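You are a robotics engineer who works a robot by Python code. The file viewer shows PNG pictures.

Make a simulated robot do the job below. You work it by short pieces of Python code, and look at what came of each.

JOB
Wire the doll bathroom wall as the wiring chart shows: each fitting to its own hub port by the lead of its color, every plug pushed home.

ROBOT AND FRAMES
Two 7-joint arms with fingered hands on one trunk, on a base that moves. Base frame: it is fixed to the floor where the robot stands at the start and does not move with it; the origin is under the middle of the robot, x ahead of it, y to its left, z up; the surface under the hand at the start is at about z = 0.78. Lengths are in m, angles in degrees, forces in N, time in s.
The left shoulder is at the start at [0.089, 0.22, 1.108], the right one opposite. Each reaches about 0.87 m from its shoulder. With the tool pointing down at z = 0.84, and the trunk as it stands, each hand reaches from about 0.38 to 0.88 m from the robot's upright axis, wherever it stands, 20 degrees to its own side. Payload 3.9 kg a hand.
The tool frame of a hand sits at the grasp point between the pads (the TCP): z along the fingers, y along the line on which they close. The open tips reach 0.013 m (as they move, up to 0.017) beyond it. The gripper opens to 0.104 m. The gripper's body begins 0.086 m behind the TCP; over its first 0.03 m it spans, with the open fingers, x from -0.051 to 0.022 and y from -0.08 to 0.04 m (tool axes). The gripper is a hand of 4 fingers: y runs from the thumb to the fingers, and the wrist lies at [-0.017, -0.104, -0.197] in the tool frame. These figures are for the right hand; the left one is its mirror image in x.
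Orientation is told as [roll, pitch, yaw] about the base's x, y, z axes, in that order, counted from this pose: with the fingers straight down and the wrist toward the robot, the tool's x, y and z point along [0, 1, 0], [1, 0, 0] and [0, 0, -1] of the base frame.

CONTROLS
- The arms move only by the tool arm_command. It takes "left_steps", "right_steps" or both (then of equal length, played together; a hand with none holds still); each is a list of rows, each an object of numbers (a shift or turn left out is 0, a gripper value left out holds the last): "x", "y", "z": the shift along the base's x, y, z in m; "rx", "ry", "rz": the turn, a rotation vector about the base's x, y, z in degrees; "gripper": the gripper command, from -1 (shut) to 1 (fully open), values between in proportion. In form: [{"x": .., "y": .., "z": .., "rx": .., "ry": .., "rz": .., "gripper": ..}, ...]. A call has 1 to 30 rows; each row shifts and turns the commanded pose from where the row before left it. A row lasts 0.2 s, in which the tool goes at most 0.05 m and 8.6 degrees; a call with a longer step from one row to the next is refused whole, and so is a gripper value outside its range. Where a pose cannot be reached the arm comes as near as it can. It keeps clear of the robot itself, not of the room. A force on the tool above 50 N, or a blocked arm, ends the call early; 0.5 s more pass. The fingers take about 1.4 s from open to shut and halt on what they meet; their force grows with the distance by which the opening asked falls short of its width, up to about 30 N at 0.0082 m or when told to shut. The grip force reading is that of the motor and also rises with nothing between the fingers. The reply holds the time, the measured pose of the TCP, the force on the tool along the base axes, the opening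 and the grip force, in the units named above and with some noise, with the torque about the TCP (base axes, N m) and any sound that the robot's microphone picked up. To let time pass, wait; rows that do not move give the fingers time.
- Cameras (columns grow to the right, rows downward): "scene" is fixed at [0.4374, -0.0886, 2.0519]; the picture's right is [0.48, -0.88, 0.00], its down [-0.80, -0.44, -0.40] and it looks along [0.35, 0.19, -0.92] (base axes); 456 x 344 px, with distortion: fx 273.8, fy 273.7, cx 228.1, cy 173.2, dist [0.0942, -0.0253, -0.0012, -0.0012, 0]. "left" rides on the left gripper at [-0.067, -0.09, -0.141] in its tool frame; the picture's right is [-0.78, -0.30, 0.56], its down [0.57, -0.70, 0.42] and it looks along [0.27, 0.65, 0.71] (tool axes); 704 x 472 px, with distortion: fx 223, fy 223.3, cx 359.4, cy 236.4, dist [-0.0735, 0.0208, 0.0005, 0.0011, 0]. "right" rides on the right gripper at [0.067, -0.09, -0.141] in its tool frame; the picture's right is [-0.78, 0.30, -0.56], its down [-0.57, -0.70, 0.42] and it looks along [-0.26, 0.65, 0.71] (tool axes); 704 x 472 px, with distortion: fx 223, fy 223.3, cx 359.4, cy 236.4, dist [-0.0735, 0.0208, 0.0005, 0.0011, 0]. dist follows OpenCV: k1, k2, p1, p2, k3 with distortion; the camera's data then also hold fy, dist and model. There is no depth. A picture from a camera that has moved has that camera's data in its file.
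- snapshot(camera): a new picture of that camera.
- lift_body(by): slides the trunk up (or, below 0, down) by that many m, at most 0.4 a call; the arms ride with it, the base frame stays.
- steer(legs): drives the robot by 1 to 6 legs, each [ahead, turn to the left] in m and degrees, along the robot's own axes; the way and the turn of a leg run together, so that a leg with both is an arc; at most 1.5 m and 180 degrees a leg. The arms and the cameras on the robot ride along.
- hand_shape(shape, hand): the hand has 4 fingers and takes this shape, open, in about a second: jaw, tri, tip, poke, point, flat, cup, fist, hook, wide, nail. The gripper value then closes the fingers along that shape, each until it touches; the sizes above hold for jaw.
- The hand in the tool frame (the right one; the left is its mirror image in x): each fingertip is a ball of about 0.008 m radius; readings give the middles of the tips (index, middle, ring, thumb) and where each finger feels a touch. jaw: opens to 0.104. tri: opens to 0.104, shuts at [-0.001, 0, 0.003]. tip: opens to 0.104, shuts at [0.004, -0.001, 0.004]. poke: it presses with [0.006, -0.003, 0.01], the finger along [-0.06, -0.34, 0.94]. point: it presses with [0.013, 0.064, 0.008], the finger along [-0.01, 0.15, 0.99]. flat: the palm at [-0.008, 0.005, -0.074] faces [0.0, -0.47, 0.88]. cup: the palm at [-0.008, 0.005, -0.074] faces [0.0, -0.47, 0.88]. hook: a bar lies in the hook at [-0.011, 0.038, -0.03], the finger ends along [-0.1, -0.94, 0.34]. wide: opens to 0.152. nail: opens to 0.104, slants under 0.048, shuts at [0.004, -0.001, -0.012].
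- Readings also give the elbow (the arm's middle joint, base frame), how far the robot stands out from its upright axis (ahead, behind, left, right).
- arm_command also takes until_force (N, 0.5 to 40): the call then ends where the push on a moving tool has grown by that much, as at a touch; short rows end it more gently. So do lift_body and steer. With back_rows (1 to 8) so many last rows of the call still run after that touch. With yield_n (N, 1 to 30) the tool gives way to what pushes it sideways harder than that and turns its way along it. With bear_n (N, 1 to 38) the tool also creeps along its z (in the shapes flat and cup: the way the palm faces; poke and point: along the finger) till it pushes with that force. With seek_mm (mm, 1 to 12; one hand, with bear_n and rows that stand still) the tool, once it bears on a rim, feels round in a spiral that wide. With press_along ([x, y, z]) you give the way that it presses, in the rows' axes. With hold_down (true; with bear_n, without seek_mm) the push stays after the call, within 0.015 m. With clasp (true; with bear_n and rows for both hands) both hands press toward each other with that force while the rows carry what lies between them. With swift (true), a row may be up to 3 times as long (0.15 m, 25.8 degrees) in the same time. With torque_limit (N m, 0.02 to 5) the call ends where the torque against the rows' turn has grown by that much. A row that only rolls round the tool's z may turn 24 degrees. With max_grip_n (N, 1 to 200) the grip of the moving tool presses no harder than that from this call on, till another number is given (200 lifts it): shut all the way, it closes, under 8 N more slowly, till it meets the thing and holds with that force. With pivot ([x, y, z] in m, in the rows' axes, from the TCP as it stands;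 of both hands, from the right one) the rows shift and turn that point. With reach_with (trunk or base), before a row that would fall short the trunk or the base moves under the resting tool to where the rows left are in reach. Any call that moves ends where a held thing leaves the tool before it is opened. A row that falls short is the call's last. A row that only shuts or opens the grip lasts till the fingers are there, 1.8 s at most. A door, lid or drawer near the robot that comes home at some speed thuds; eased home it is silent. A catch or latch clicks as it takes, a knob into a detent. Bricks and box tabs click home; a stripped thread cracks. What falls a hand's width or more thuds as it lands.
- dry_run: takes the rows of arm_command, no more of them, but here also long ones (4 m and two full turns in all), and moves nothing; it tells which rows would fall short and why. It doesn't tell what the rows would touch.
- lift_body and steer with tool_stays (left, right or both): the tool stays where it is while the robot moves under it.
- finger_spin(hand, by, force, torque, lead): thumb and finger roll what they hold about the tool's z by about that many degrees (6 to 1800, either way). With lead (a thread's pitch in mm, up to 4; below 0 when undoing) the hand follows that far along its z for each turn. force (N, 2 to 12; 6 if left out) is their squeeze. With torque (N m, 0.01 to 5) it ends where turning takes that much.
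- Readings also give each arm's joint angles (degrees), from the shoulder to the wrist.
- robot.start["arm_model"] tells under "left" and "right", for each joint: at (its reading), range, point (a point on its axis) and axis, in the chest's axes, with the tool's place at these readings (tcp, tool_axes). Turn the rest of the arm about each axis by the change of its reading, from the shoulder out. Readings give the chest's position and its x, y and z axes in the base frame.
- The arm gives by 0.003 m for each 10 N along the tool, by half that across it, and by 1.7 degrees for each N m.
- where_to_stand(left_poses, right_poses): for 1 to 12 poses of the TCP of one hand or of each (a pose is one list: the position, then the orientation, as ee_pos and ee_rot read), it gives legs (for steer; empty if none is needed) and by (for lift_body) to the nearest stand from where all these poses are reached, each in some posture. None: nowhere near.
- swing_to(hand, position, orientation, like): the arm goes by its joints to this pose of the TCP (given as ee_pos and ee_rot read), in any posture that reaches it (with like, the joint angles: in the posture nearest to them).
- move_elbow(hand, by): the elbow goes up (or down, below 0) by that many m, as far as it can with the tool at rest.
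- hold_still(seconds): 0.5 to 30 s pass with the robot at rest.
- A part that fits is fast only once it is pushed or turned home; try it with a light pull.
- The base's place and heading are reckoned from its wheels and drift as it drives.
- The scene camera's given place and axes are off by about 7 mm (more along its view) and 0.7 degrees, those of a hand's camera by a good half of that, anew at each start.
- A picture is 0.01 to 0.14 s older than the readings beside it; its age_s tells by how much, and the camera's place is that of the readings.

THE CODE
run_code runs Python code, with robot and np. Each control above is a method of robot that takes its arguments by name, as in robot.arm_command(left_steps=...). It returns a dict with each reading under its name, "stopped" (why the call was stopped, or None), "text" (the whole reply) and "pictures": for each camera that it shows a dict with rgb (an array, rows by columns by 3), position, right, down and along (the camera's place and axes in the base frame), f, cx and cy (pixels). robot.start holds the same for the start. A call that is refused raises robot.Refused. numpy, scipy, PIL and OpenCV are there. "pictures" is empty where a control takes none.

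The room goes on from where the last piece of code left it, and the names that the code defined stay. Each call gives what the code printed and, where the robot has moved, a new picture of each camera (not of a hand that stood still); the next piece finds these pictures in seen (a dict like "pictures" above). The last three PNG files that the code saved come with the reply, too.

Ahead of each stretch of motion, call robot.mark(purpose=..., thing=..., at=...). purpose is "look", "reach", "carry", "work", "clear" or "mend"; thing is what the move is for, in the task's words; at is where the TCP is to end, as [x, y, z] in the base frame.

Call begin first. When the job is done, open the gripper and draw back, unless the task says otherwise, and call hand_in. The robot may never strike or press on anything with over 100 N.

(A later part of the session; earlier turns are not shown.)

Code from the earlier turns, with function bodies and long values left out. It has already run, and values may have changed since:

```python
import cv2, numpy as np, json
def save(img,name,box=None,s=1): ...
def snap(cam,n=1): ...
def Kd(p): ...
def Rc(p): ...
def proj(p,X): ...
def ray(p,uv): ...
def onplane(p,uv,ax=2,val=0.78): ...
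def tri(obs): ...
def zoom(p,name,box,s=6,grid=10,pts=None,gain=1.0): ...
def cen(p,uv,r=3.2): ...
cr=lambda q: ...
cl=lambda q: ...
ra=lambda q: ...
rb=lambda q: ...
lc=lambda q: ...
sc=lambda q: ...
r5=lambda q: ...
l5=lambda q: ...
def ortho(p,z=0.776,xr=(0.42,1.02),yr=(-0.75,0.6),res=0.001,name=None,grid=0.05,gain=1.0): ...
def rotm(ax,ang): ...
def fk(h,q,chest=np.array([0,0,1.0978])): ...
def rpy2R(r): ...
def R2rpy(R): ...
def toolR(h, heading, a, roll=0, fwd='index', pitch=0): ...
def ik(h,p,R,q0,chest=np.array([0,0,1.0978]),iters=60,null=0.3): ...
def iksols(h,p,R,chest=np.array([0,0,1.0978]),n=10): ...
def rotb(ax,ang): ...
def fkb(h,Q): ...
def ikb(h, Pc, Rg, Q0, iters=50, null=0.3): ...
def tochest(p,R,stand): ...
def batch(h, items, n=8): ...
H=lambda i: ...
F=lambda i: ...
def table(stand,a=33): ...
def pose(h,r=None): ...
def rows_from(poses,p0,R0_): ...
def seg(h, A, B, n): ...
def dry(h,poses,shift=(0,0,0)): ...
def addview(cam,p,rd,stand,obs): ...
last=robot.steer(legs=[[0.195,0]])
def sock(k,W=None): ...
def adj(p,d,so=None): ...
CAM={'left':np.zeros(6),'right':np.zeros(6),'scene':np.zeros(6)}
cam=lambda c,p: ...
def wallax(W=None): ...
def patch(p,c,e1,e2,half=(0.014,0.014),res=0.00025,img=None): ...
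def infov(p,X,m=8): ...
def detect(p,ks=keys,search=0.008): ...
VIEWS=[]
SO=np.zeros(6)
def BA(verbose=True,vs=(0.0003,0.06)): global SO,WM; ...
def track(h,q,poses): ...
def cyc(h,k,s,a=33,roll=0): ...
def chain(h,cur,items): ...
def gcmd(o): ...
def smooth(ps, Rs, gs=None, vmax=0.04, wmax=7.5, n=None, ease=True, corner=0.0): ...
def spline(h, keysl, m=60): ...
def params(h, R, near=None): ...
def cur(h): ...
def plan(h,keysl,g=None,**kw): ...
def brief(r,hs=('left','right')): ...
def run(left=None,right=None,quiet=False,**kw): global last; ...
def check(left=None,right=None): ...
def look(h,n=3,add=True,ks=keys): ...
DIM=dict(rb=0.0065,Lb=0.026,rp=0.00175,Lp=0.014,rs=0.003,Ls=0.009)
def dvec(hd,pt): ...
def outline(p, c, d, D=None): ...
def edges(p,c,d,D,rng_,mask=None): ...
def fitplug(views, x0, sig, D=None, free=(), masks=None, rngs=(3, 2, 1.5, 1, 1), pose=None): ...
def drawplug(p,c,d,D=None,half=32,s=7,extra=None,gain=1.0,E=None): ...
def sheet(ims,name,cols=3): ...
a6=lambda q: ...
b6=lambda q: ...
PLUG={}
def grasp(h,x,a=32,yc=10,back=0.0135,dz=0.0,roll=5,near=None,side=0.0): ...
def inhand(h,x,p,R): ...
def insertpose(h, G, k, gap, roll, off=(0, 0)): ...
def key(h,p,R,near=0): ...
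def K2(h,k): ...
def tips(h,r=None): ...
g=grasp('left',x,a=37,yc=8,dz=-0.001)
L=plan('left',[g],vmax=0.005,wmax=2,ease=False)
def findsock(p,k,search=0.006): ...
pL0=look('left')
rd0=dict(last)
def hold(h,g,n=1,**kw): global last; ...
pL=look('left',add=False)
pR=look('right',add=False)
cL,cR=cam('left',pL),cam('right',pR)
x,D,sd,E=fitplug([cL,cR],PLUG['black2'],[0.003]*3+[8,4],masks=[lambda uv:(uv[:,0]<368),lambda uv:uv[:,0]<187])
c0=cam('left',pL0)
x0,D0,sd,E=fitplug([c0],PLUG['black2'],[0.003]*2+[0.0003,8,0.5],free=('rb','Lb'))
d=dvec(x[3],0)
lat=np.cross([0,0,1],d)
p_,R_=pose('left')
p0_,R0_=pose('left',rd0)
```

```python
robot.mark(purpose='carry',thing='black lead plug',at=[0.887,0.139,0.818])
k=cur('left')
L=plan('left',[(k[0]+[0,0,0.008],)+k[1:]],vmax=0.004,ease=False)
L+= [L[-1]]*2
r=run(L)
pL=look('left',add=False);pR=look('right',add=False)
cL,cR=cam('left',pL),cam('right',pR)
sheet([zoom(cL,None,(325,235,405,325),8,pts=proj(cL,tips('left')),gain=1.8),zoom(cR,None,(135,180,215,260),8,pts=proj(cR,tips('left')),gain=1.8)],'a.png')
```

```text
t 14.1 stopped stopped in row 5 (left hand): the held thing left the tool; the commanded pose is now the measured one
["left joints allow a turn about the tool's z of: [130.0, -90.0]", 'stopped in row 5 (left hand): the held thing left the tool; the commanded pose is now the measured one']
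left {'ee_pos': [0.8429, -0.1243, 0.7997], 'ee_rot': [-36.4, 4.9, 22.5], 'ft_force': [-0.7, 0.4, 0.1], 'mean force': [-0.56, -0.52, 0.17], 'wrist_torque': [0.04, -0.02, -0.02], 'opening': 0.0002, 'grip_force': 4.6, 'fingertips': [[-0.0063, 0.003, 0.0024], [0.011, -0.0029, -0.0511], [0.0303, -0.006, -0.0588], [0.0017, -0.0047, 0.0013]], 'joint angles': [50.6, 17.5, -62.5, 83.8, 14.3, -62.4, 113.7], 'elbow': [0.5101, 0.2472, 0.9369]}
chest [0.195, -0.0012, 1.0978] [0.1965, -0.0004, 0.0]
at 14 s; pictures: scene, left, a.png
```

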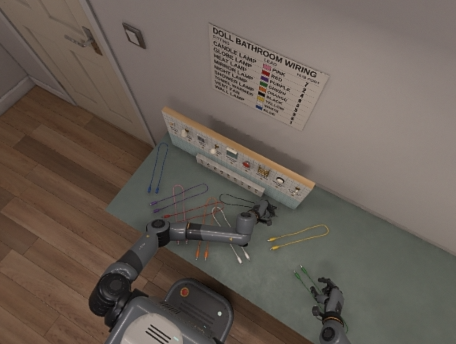

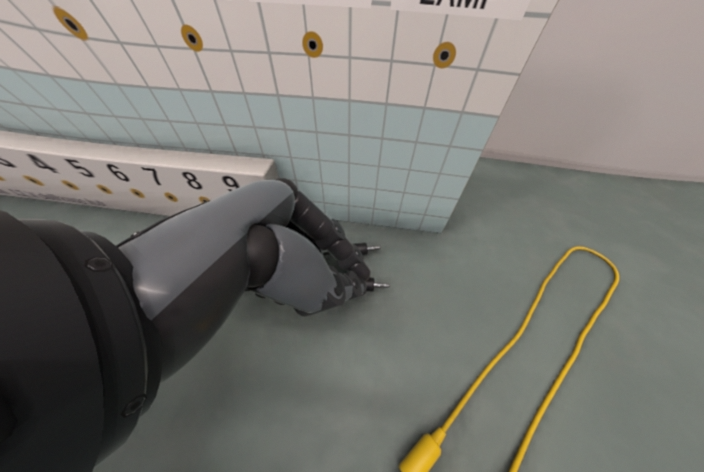

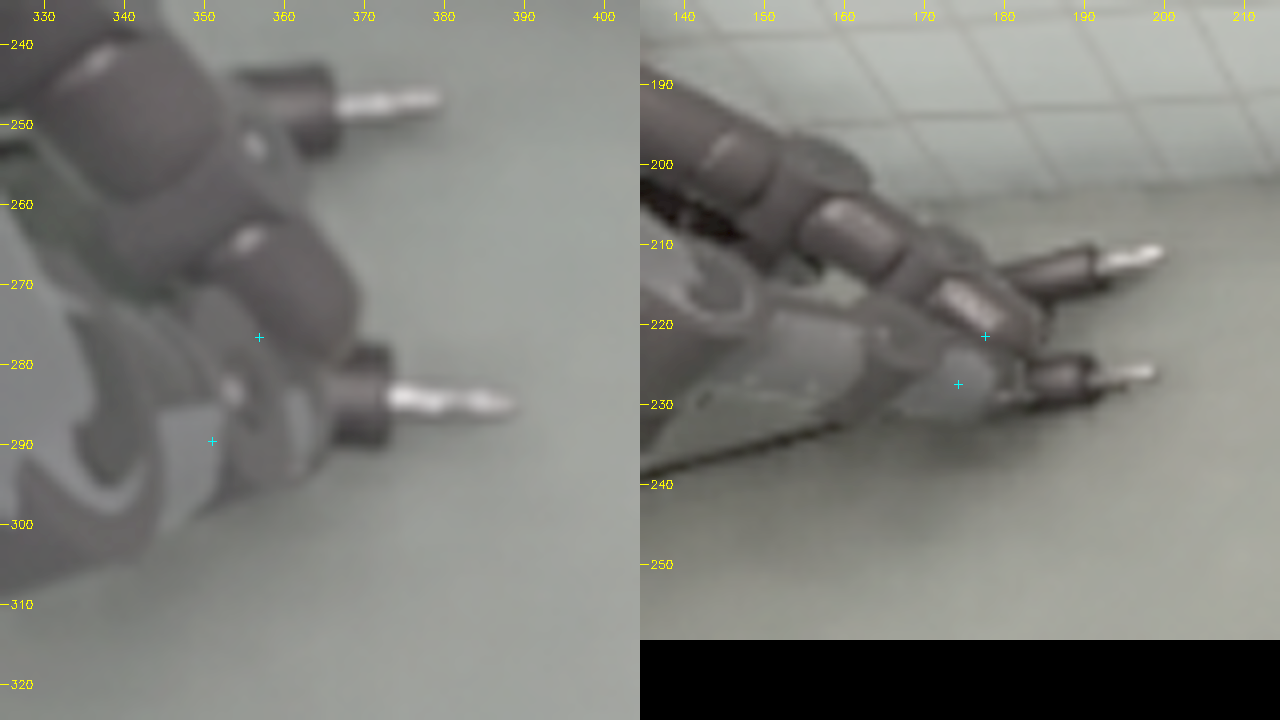

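```python
robot.mark(purpose='mend',thing='black lead plug',at=[0.83,-0.128,0.825])
k=cur('left')
L=plan('left',[(k[0]+[-0.012,-0.003,0.028],k[1],30,k[3])],g=gcmd(0.03))
r=run(L,quiet=True)
last=robot.hand_shape(shape='nail',hand='left');brief(last,['left'])
r=hold('left',gcmd(0.024),1)
pL=look('left',add=False);pR=look('right',add=False)
cL,cR=cam('left',pL),cam('right',pR)
sheet([zoom(cL,None,(290,195,410,345),6,pts=proj(cL,tips('left')),gain=1.8),zoom(cR,None,(100,160,215,260),8,pts=proj(cR,tips('left')),gain=1.8)],'a.png')
```

```text
t 16.0 stopped None
left {'ee_pos': [0.8305, -0.1274, 0.8271], 'ee_rot': [-29.8, 4.7, 22.2], 'ft_force': [-0.3, -0.1, -0.1], 'wrist_torque': [0.01, -0.01, -0.04], 'opening': 0.0955, 'grip_force': 0.0, 'fingertips': [[-0.0127, 0.0561, 0.0043], [0.0105, -0.0031, -0.0457], [0.0309, -0.007, -0.0542], [0.0, -0.0588, 0.0016]], 'joint angles': [54.8, 16.7, -61.5, 86.4, 19.5, -72.6, 109.2], 'elbow': [0.5244, 0.2402, 0.9507]}
chest [0.195, -0.0012, 1.0978] [0.1965, -0.0004, 0.0]
t 18.3 stopped None
["left joints allow a turn about the tool's z of: [140.0, -80.0]"]
left {'ee_pos': [0.8305, -0.1273, 0.8271], 'ee_rot': [-29.8, 4.7, 22.2], 'ft_force': [0.1, -0.6, 0.9], 'mean force': [-0.09, 0.02, -0.05], 'wrist_torque': [-0.01, 0.03, 0.01], 'opening': 0.0236, 'grip_force': 0.1, 'fingertips': [[-0.0097, 0.0174, -0.0125], [0.0105, -0.0031, -0.0457], [0.0309, -0.007, -0.0542], [-0.0007, -0.0212, -0.0132]], 'joint angles': [54.8, 16.7, -61.5, 86.4, 19.5, -72.6, 109.2], 'elbow': [0.5244, 0.2402, 0.9507]}
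chest [0.195, -0.0012, 1.0978] [0.1965, -0.0004, 0.0]
at 18 s; pictures: scene, left, a.png
```

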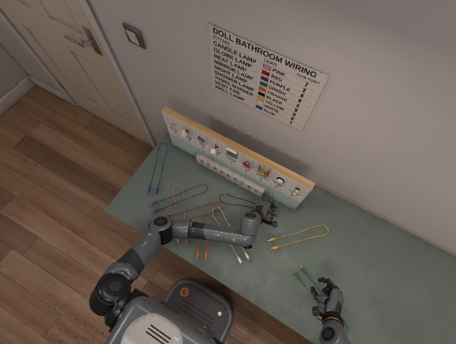

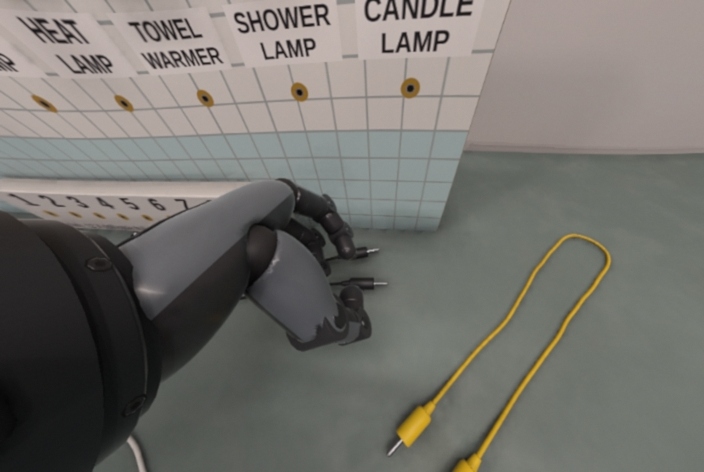

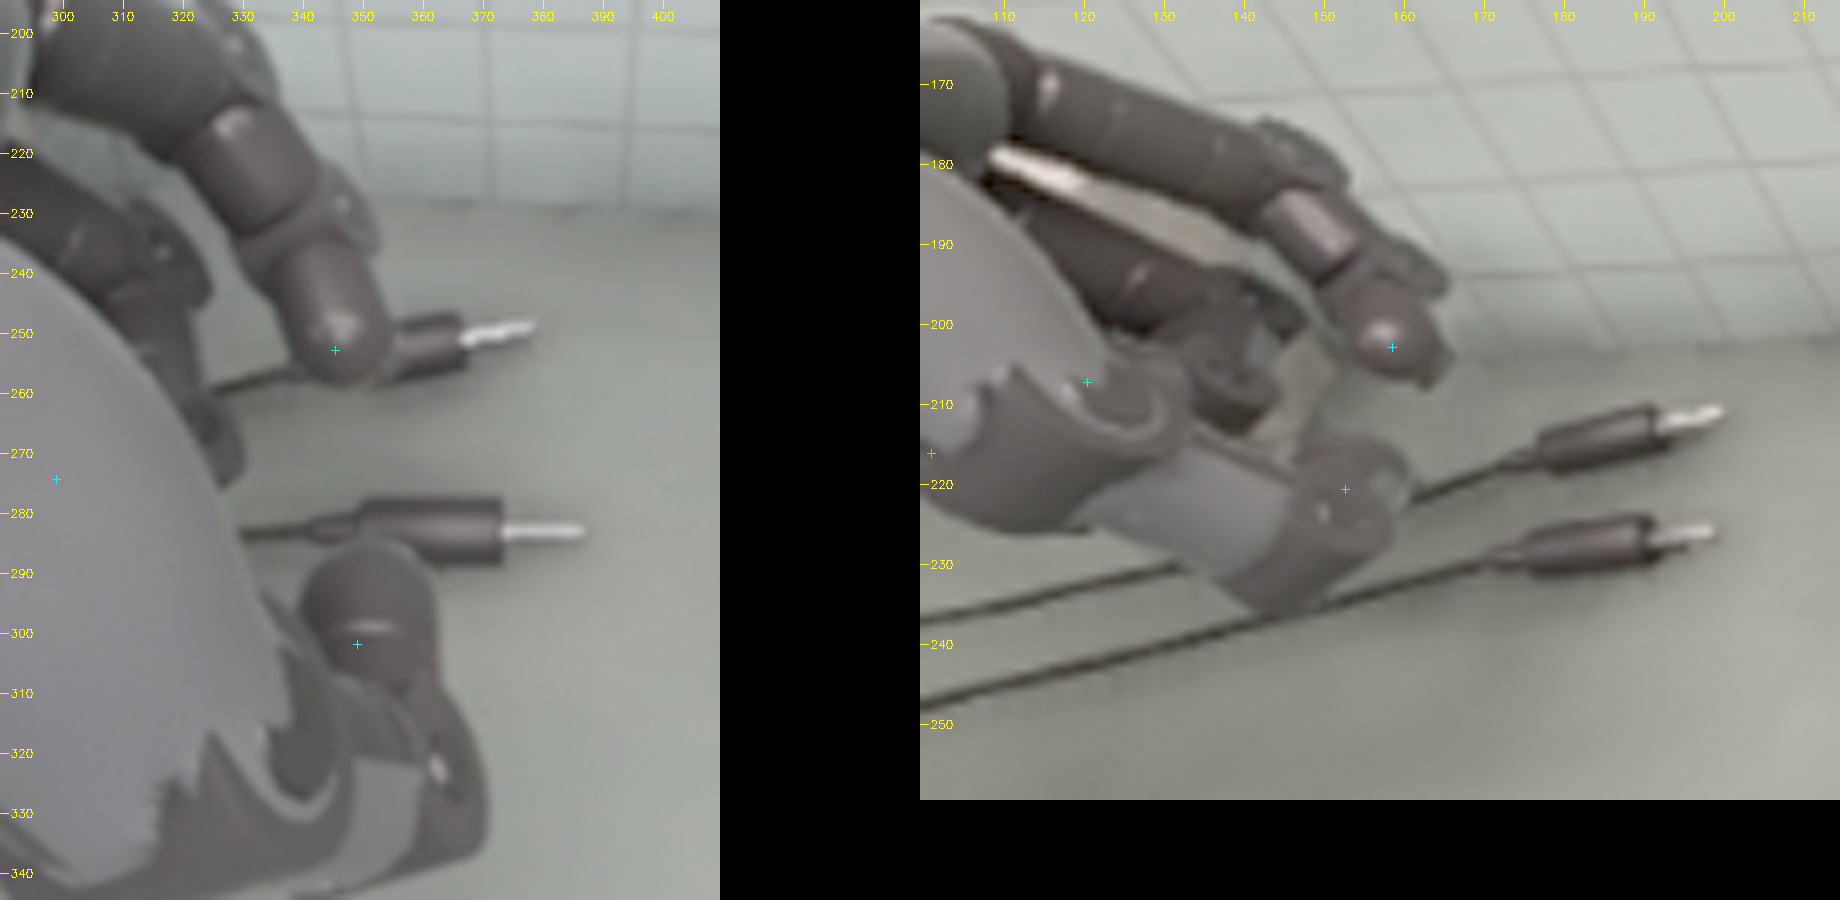

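```python
o=detect(cL);addview('left',pL,last,1,o);BA()
cL,cR=cam('left',pL),cam('right',pR)
x,D,sd,E=fitplug([cL,cR],[0.8485,-0.1432,0.786,-80,0],[0.003]*3+[8,1],masks=[lambda uv:(uv[:,0]<363)&(uv[:,1]>284),None]);print(x.round(4),sd.round(4))
PLUG['black2']=x;ZT=0.7795
PT={'left':np.array([-0.0048,-0.0015,-0.0125]),'right':np.array([0.0048,-0.0015,-0.0125])}
g=grasp('left',x,a=30,yc=10,dz=-0.002,back=0.0125)
L=plan('left',[(g[0]+[0,0,0.014],)+g[1:]],vmax=0.02)
r=run(L,quiet=True)
L=plan('left',[g],vmax=0.003,ease=False)
r=run(L,until_force=3)
print(tips('left').round(4))
p_,R_=pose('left')
for q in last.get('left_touch',[]):
    if q is not None: print('touch',(p_+R_@q).round(4))
pL=look('left',add=False);pR=look('right',add=False)
cL,cR=cam('left',pL),cam('right',pR)
sheet([zoom(cL,None,(290,195,410,345),5,pts=proj(cL,tips('left')),gain=1.8),zoom(cR,None,(110,170,215,260),8,pts=proj(cR,tips('left')),gain=1.8)],'a.png')
```

```text
wall [ 9.3140e-01  1.3790e-01 -2.0218e+00  7.6100e-02  9.2980e-01  2.4000e-02
  3.8100e-02  8.1160e-01 -1.0000e-04] +- [0.0014 0.0009 0.0868 0.0001 0.0012 0.0002 0.0001 0.0013 0.0001]
left [5.  0.5 1.9] [ 0.24  0.13 -0.15] +- [0.9 1.  1.7] [0.11 0.05 0.06]
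right [-1.   0.8  0.7] [-0.14 -0.22  0.09] +- [1.  1.1 1.7] [0.09 0.1  0.09]
so [0.2 1.  0.3] [-0.01 -0.06 -0.04]
rms px [0.05, 0.05, 0.07, 0.05, 0.09, 0.07, 0.07, 0.07, 0.05]
dv [(0.1, 0.02), (0.1, 0.05), (0.2, 0.05), (0.0, 0.03), (0.5, 0.1), (0.0, 0.02), (0.9, 0.09), (0.7, 0.08), (0.5, 0.04)]
[  0.8495  -0.143    0.7862 -87.8636   1.7203] [2.0000e-04 1.0000e-04 3.0000e-04 1.1400e+00 1.5252e+00]
t 20.9 stopped stopped in row 3 (left hand): the force on the tool changed by as much as was asked; the commanded pose now lies on the row's line, as far along as the tool got
["left joints allow a turn about the tool's z of: [100.0, -70.0]", "stopped in row 3 (left hand): the force on the tool changed by as much as was asked; the commanded pose now lies on the row's line, as far along as the tool got"]
left {'ee_pos': [0.8506, -0.1323, 0.7845], 'ee_rot': [-30.0, 5.1, 12.4], 'ft_force': [-0.4, 0.1, 0.9], 'wrist_torque': [-0.01, -0.04, -0.01], 'opening': 0.0244, 'grip_force': 0.0, 'fingertips': [[-0.0083, 0.0199, -0.0118], [0.0105, -0.0031, -0.0457], [0.0309, -0.007, -0.0542], [-0.0007, -0.0212, -0.0132]], 'touch': [[-0.0065, 0.0322, -0.0092], None, None, None], 'joint angles': [55.1, 16.4, -63.7, 77.4, 24.9, -58.2, 98.9], 'elbow': [0.5261, 0.237, 0.9504]}
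chest [0.1955, 0.0, 1.0988] [0.1965, -0.0004, 0.0]
[[ 0.8715 -0.129   0.797 ]
 [ 0.8437 -0.1011  0.819 ]
 [ 0.835  -0.0806  0.8165]
 [ 0.8297 -0.1308  0.7981]]
touch [ 0.8831 -0.1262  0.7928]
at 21 s; pictures: scene, left, a.png
```

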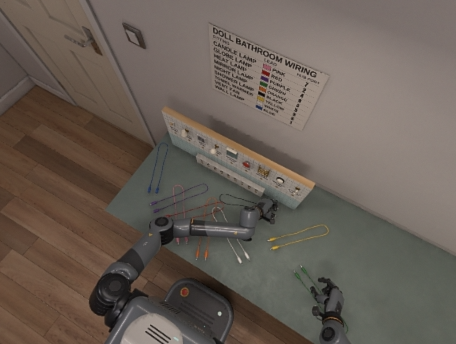

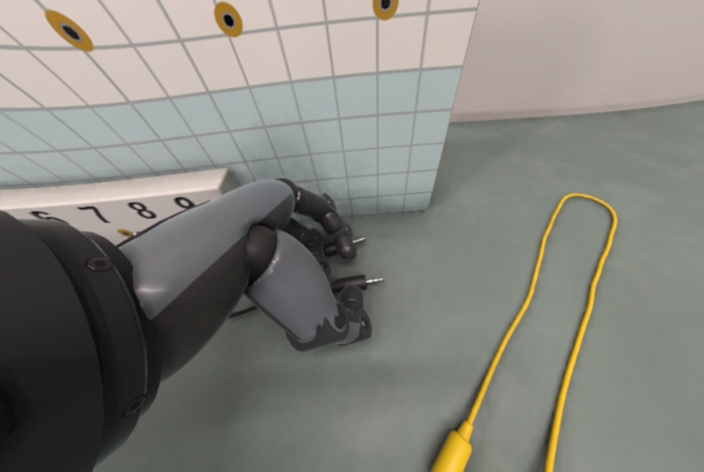

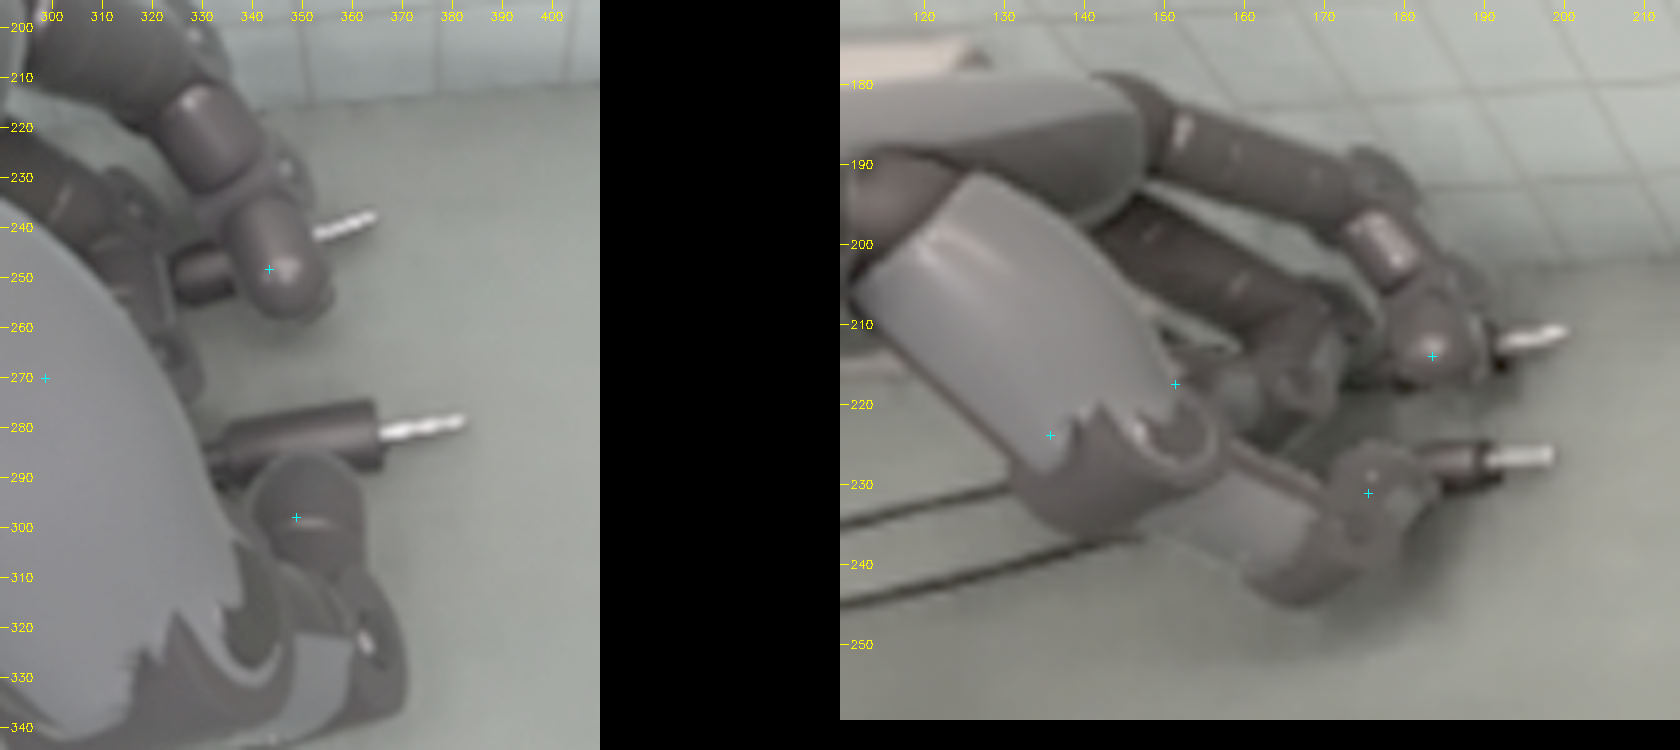

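```python
k=cur('left')
L=plan('left',[(k[0]+[-0.0035,0,0.001],)+k[1:]],g=gcmd(0.018),ease=False);L+=[L[-1]]
r=run(L,quiet=True);print(tips('left').round(4),last['left_opening'])
k=cur('left')
L=plan('left',[(k[0]+[0,0,-0.012],)+k[1:]],vmax=0.003,ease=False)
r=run(L,until_force=3)
def touches(h):
    p_,R_=pose(h)
    print('tips',tips(h)[[0,3]].round(4).tolist())
    for i,q in enumerate(last.get(h+'_touch',[])):
        if q is not None: print('touch',i,(p_+R_@q).round(4))
touches('left')
pL=look('left',add=False);pR=look('right',add=False)
cL,cR=cam('left',pL),cam('right',pR)
sheet([zoom(cL,None,(290,215,410,345),5,pts=proj(cL,tips('left')),gain=1.8),zoom(cR,None,(120,180,215,260),8,pts=proj(cR,tips('left')),gain=1.8)],'a.png')
```

```text
[[ 0.8584 -0.1318  0.8007]
 [ 0.8395 -0.1019  0.8214]
 [ 0.8312 -0.0819  0.8202]
 [ 0.8348 -0.1305  0.8014]] 0.0146
t 23.3 stopped stopped in row 3 (left hand): the force on the tool changed by as much as was asked; the commanded pose now lies on the row's line, as far along as the tool got
["left joints allow a turn about the tool's z of: [100.0, -70.0]", "stopped in row 3 (left hand): the force on the tool changed by as much as was asked; the commanded pose now lies on the row's line, as far along as the tool got"]
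left {'ee_pos': [0.8465, -0.1321, 0.7853], 'ee_rot': [-30.0, 5.2, 12.4], 'ft_force': [0.7, -0.5, 1.4], 'wrist_torque': [-0.02, -0.08, 0.02], 'opening': 0.0175, 'grip_force': 0.1, 'fingertips': [[-0.0078, 0.0164, -0.011], [0.011, -0.0031, -0.0454], [0.0298, -0.0063, -0.054], [0.0005, -0.0169, -0.0128]], 'touch': [[-0.0059, 0.0341, -0.0087], None, None, None], 'joint angles': [54.7, 16.5, -63.6, 78.3, 24.4, -58.6, 99.2], 'elbow': [0.526, 0.2382, 0.9493]}
chest [0.1953, 0.0001, 1.0988] [0.1965, -0.0004, 0.0]
tips [[0.8639, -0.1296, 0.7972], [0.8296, -0.1288, 0.7976]]
touch 0 [ 0.8808 -0.1253  0.7927]
at 23 s; pictures: scene, left, a.png
```

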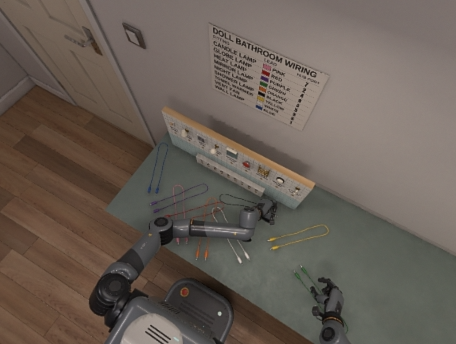

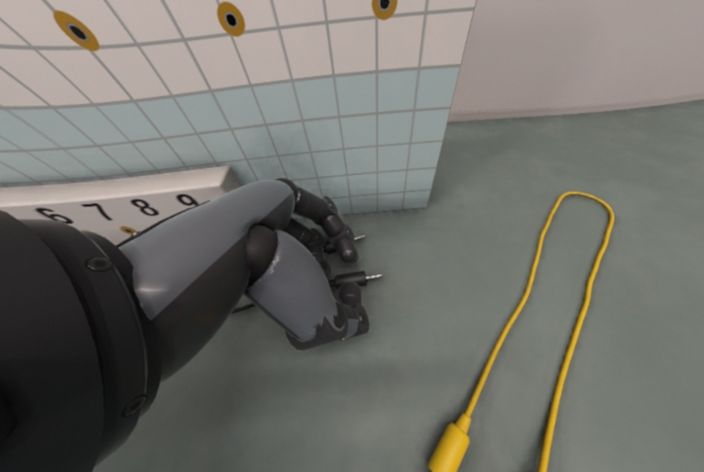

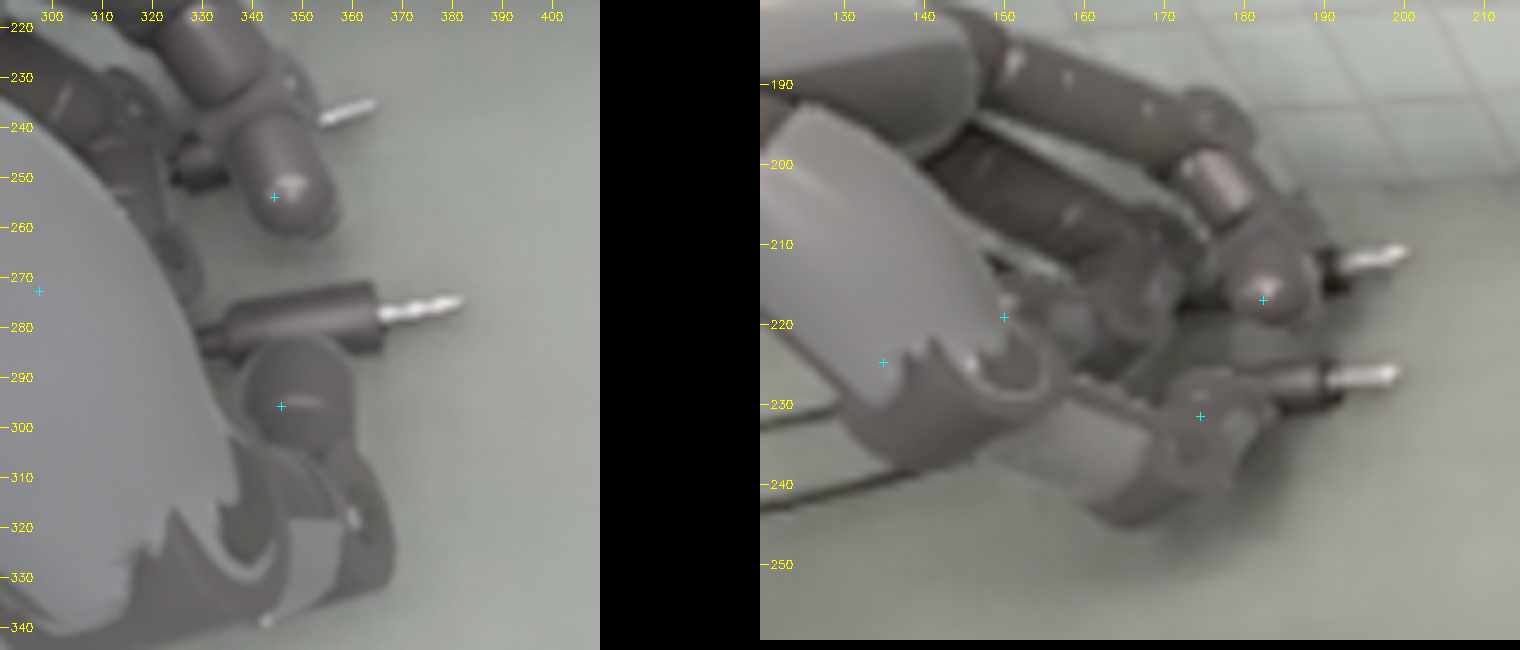

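```python
k=cur('left')
L=plan('left',[(k[0]+[-0.011,0,0.0005],)+k[1:]],vmax=0.004,ease=False)
r=run(L,quiet=True);touches('left')
k=cur('left')
L=plan('left',[(k[0]+[0,0,-0.012],)+k[1:]],vmax=0.003,ease=False)
r=run(L,until_force=3)
touches('left')
def both(h='left',boxR=(120,180,215,260)):
    global pL,pR,cL,cR
    pL=look('left',add=False);pR=look('right',add=False)
    cL,cR=cam('left',pL),cam('right',pR)
    sheet([zoom(cL,None,(300,225,410,335),6,pts=proj(cL,tips('left')),gain=1.8),zoom(cR,None,boxR,8,pts=proj(cR,tips('left')),gain=1.8)],'a.png')
both()
```

```text
tips [[0.8527, -0.1301, 0.7955], [0.8184, -0.1293, 0.7959]]
t 26.1 stopped stopped in row 5 (left hand): the force on the tool changed by as much as was asked; the commanded pose now lies on the row's line, as far along as the tool got
["left joints allow a turn about the tool's z of: [110.0, -70.0]", "stopped in row 5 (left hand): the force on the tool changed by as much as was asked; the commanded pose now lies on the row's line, as far along as the tool got"]
left {'ee_pos': [0.8356, -0.1315, 0.7774], 'ee_rot': [-29.8, 5.1, 12.5], 'ft_force': [-0.2, 0.4, 1.3], 'wrist_torque': [0.02, 0.02, -0.02], 'opening': 0.018, 'grip_force': 0.1, 'fingertips': [[-0.0078, 0.0164, -0.011], [0.011, -0.0031, -0.0454], [0.0298, -0.0063, -0.054], [-0.0019, -0.0174, -0.0131]], 'touch': [None, None, [0.037, 0.0254, -0.0266], None], 'joint angles': [53.0, 16.8, -63.9, 80.1, 22.6, -59.3, 100.0], 'elbow': [0.5176, 0.2417, 0.9435]}
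chest [0.1956, 0.0, 1.0988] [0.1965, -0.0004, 0.0]
tips [[0.853, -0.129, 0.7893], [0.8187, -0.1303, 0.7912]]
touch 2 [ 0.8509 -0.0817  0.7798]
at 26 s; pictures: scene, left, a.png
```

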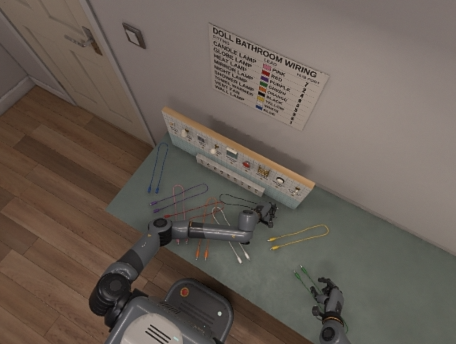

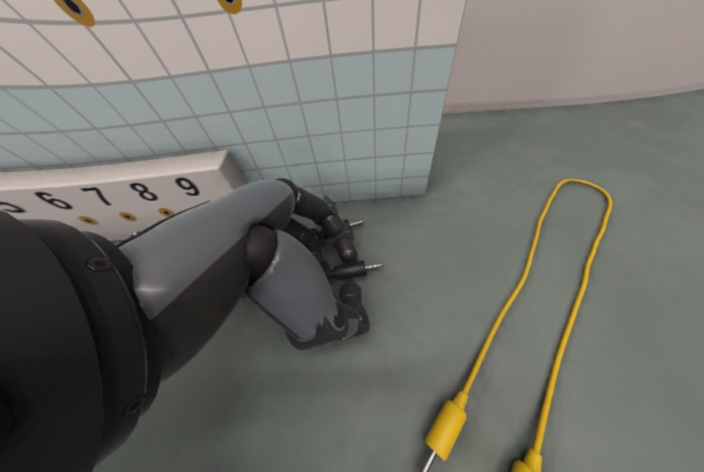

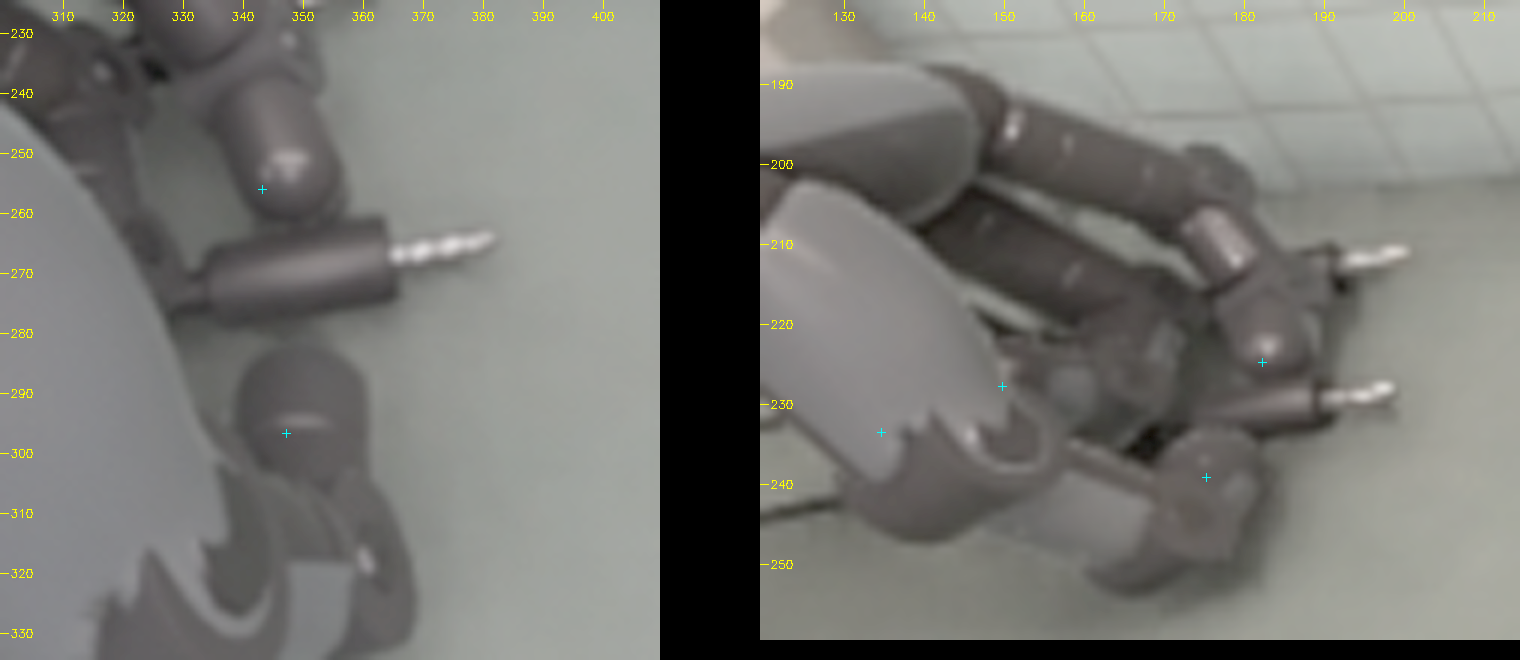

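```python
p_,R_=pose('left');k=cur('left')
kn=np.array([0.037,0.0254,-0.0266]);R1=toolR('left',k[1],27,-4)
p1=p_+R_@kn-R1@kn+[0.0015,0,0]
r=run([(p1,R1,None),(p1,R1,None),(p1,R1,None)],bear_n=3,press_along=[0,0,-1]);touches('left')
r=hold('left',-1,2,max_grip_n=5,bear_n=3,press_along=[0,0,-1]);touches('left')
both()
```

```text
t 27.2 stopped None
["left joints allow a turn about the tool's z of: [110.0, -70.0]"]
left {'ee_pos': [0.8365, -0.1318, 0.7768], 'ee_rot': [-27.3, 4.0, 12.3], 'ft_force': [-0.6, -0.4, 3.7], 'mean force': [-1.38, 0.1, 3.57], 'wrist_torque': [-0.02, 0.06, -0.03], 'opening': 0.0181, 'grip_force': 0.1, 'fingertips': [[-0.0078, 0.0164, -0.011], [0.011, -0.0031, -0.0454], [0.0298, -0.0063, -0.054], [-0.0011, -0.0181, -0.0134]], 'touch': [None, None, None, [0.0043, -0.0111, -0.0055]], 'joint angles': [54.0, 16.1, -64.7, 79.3, 22.2, -61.0, 99.2], 'elbow': [0.5218, 0.2363, 0.9479]}
chest [0.1953, -0.0001, 1.0988] [0.1965, -0.0004, 0.0]
tips [[0.8538, -0.13, 0.789], [0.8186, -0.1304, 0.7904]]
touch 3 [ 0.8245 -0.1279  0.7805]
t 28.8 stopped None
["left joints allow a turn about the tool's z of: [110.0, -70.0]"]
left {'ee_pos': [0.8364, -0.1318, 0.7764], 'ee_rot': [-27.3, 4.0, 12.3], 'ft_force': [-0.2, -1.0, 3.3], 'mean force': [0.1, -0.32, 2.98], 'wrist_torque': [-0.02, 0.02, -0.01], 'opening': 0.0078, 'grip_force': 5.2, 'fingertips': [[-0.0082, 0.008, -0.0123], [0.0112, -0.0032, -0.0544], [0.0304, -0.0066, -0.0611], [-0.0014, -0.0143, -0.0132]], 'touch': [[-0.005, 0.0028, -0.0106], None, None, [0.0005, -0.007, -0.0108]], 'joint angles': [54.0, 16.1, -64.7, 79.2, 22.2, -60.9, 99.2], 'elbow': [0.5218, 0.2363, 0.9479]}
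chest [0.1951, 0.0001, 1.0989] [0.1965, -0.0004, 0.0]
tips [[0.8455, -0.1315, 0.7905], [0.8223, -0.13, 0.7897]]
touch 0 [ 0.8398 -0.1306  0.7879]
touch 3 [ 0.8291 -0.1279  0.7862]
at 29 s; pictures: scene, left, a.png
```

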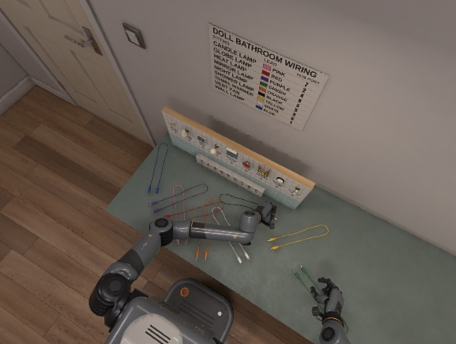

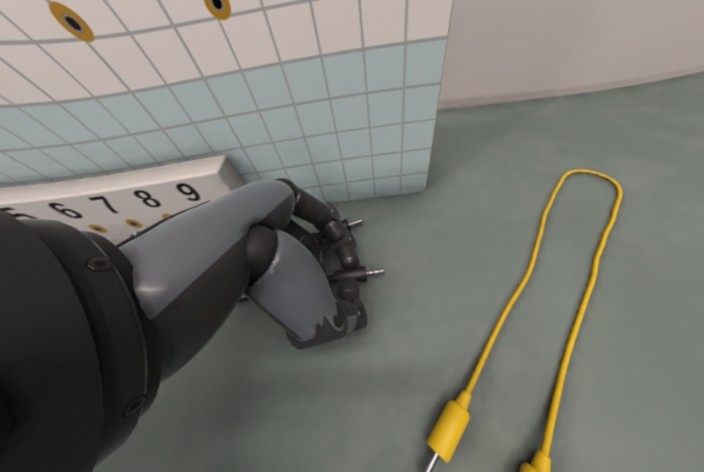

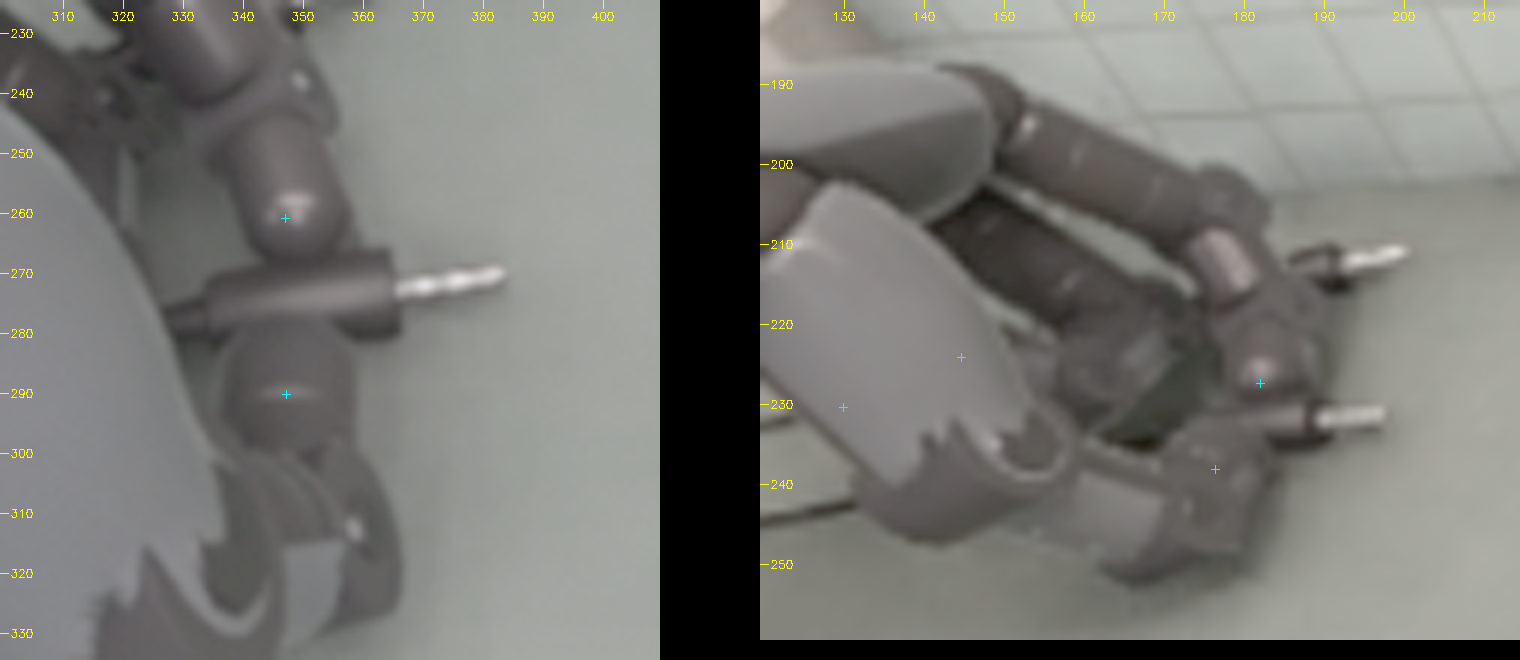

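```python
def fmask(uv): return (uv[:,0]<359)&(uv[:,0]>337)|(uv[:,0]<333)
x,D,sd,E=fitplug([cL,cR],[0.8342,-0.142,0.786,-87,0],[0.003]*3+[8,4],masks=[fmask,lambda uv:uv[:,0]<184]);print(x.round(4),sd.round(4))
G0=inhand('left',x,*pose('left'));print(G0)
robot.mark(purpose='carry',thing='black lead plug',at=[0.89,0.139,0.803])
k=cur('left')
L=plan('left',[(k[0]+[0,0,0.024],)+k[1:]],vmax=0.008,ease=False)
L+= [L[-1]]*2
r=run(L);touches('left')
both(boxR=(120,165,215,245))
def fromhand(h,G):
    p,R=pose(h);c=p+R@G[0];d=R@G[1]
    return np.r_[c,np.degrees(np.arctan2(d[1],d[0])),np.degrees(np.arcsin(d[2]))]
x,D,sd,E=fitplug([cL,cR],fromhand('left',G0),[0.003]*3+[8,8],masks=[fmask,lambda uv:uv[:,0]<180]);print(x.round(4),sd.round(4))
print(inhand('left',x,*pose('left')))
sheet([drawplug(q,x[:3],dvec(x[3],x[4]),D,half=28,gain=1.6,s=9) for q in (cL,cR)],'b.png')
```

```text
[  0.8348  -0.144    0.7875 -92.9895   6.9563] [3.0000e-04 3.0000e-04 5.0000e-04 2.2613e+00 3.4202e+00]
(array([-0.01521135, -0.00489649, -0.00431422]), array([-0.89789398, -0.26956635,  0.34802353]))
t 30.1 stopped None
["left joints allow a turn about the tool's z of: [110.0, -70.0]"]
left {'ee_pos': [0.8373, -0.1326, 0.7978], 'ee_rot': [-27.3, 4.0, 12.3], 'ft_force': [-0.7, -0.8, 0.4], 'mean force': [0.13, -0.12, 0.12], 'wrist_torque': [-0.02, -0.02, 0.02], 'opening': 0.0053, 'grip_force': 2.8, 'fingertips': [[-0.0085, 0.0075, -0.0115], [0.0113, -0.0035, -0.0531], [0.0303, -0.0063, -0.0593], [-0.0006, -0.0139, -0.0139]], 'touch': [[-0.0052, 0.0027, -0.0099], None, None, [-0.0014, -0.0079, -0.0103]], 'joint angles': [55.1, 16.7, -63.1, 81.4, 23.5, -63.6, 98.3], 'elbow': [0.5248, 0.237, 0.9503]}
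chest [0.1957, -0.0001, 1.0988] [0.1965, -0.0004, 0.0]
tips [[0.8461, -0.133, 0.8114], [0.8234, -0.1297, 0.8114]]
touch 0 [ 0.8407 -0.1319  0.8088]
touch 3 [ 0.8295 -0.1307  0.8081]
[  0.8346  -0.1443   0.8084 -96.3391   6.2041] [3.0000e-04 3.0000e-04 4.0000e-04 2.0437e+00 3.0922e+00]
(array([-0.01434872, -0.00587557, -0.00405366]), array([-0.87635845, -0.32449815,  0.35594498]))
at 30 s; pictures: scene, left, a.png, b.png
```

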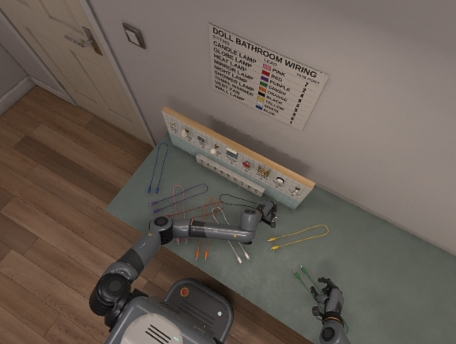

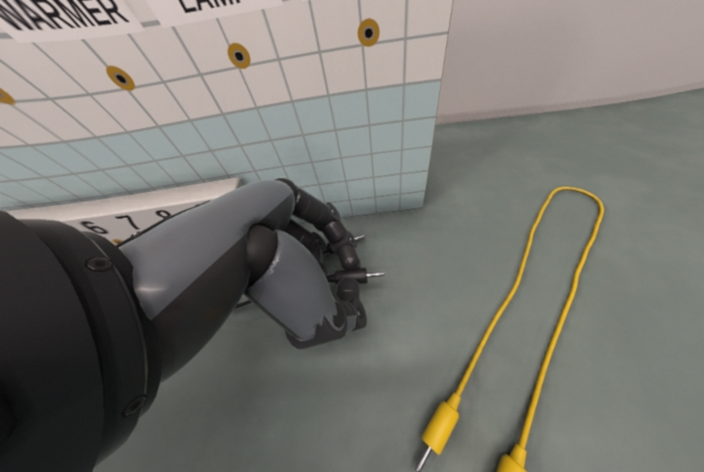

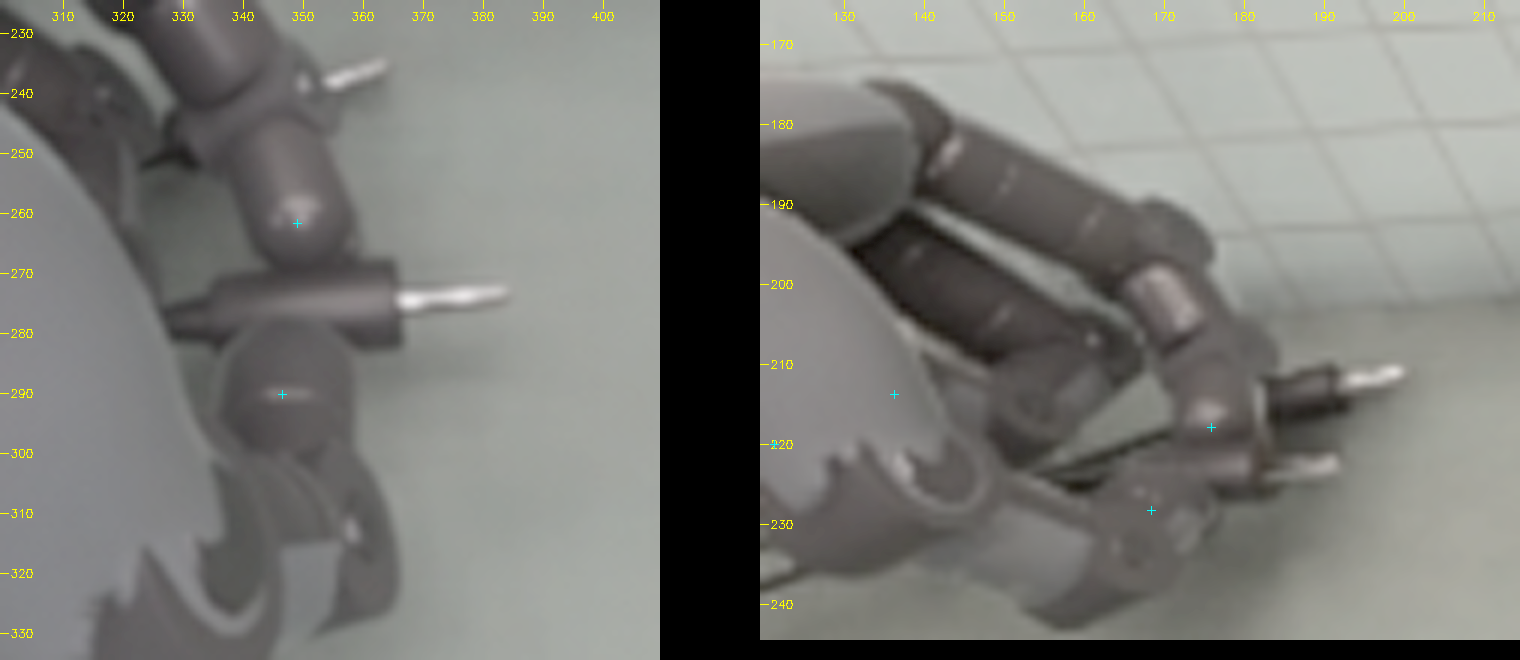

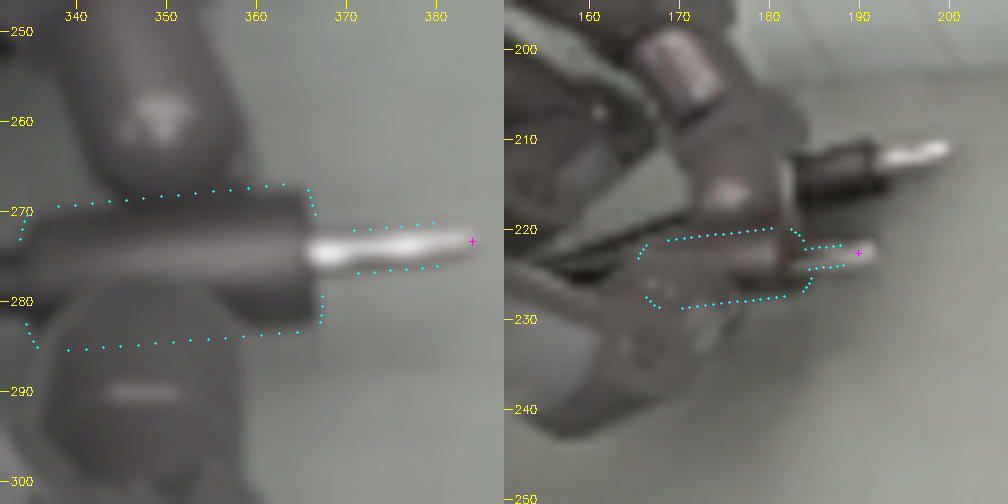

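```python
DIM.update(rb=0.0055,Lb=0.0235,Lp=0.0138)
def byclicks(obs):
    b,e1=tri([(p,q[0]) for p,q in obs]);t,e2=tri([(p,q[1]) for p,q in obs]);d=t-b
    print('base',b.round(4),e1,'tip',t.round(4),e2,'len',np.linalg.norm(d).round(4),'hd',np.degrees(np.arctan2(d[1],d[0])).round(1),'pitch',np.degrees(np.arcsin(d[2]/np.linalg.norm(d))).round(1))
    return b,t
byclicks([(cL,((365.6,274.6),(384.2,273.2))),(cR,((182.6,223.3),(192.0,222.5)))])
r=hold('left',-1,3,max_grip_n=15);touches('left')
both(boxR=(120,165,215,245))
```

```text
base [ 0.8358 -0.1444  0.8074] [array([ 0.2, -0.4]), array([-0.1,  0.2])] tip [ 0.8354 -0.1584  0.8069] [array([ 0.4, -1. ]), array([-0.3,  0.4])] len 0.0141 hd -91.4 pitch -2.0
t 30.8 stopped None
["left joints allow a turn about the tool's z of: [110.0, -70.0]"]
left {'ee_pos': [0.8372, -0.1327, 0.7977], 'ee_rot': [-27.3, 4.1, 12.3], 'ft_force': [-0.5, -0.7, -0.3], 'mean force': [0.09, 0.26, 0.06], 'wrist_torque': [0.0, -0.03, 0.05], 'opening': 0.0046, 'grip_force': 6.7, 'fingertips': [[-0.0085, 0.0075, -0.0115], [0.0109, -0.0027, -0.0554], [0.0295, -0.0052, -0.0631], [0.0, -0.013, -0.0132]], 'touch': [[-0.005, 0.0028, -0.0084], None, None, [-0.0024, -0.0074, -0.0079]], 'joint angles': [55.1, 16.7, -63.1, 81.4, 23.5, -63.6, 98.3], 'elbow': [0.5248, 0.237, 0.9503]}
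chest [0.1957, -0.0001, 1.0988] [0.1965, -0.0004, 0.0]
tips [[0.846, -0.1331, 0.8112], [0.8241, -0.1294, 0.8103]]
touch 0 [ 0.8407 -0.1325  0.8072]
touch 3 [ 0.8302 -0.1327  0.8063]
at 31 s; pictures: scene, a.png
```

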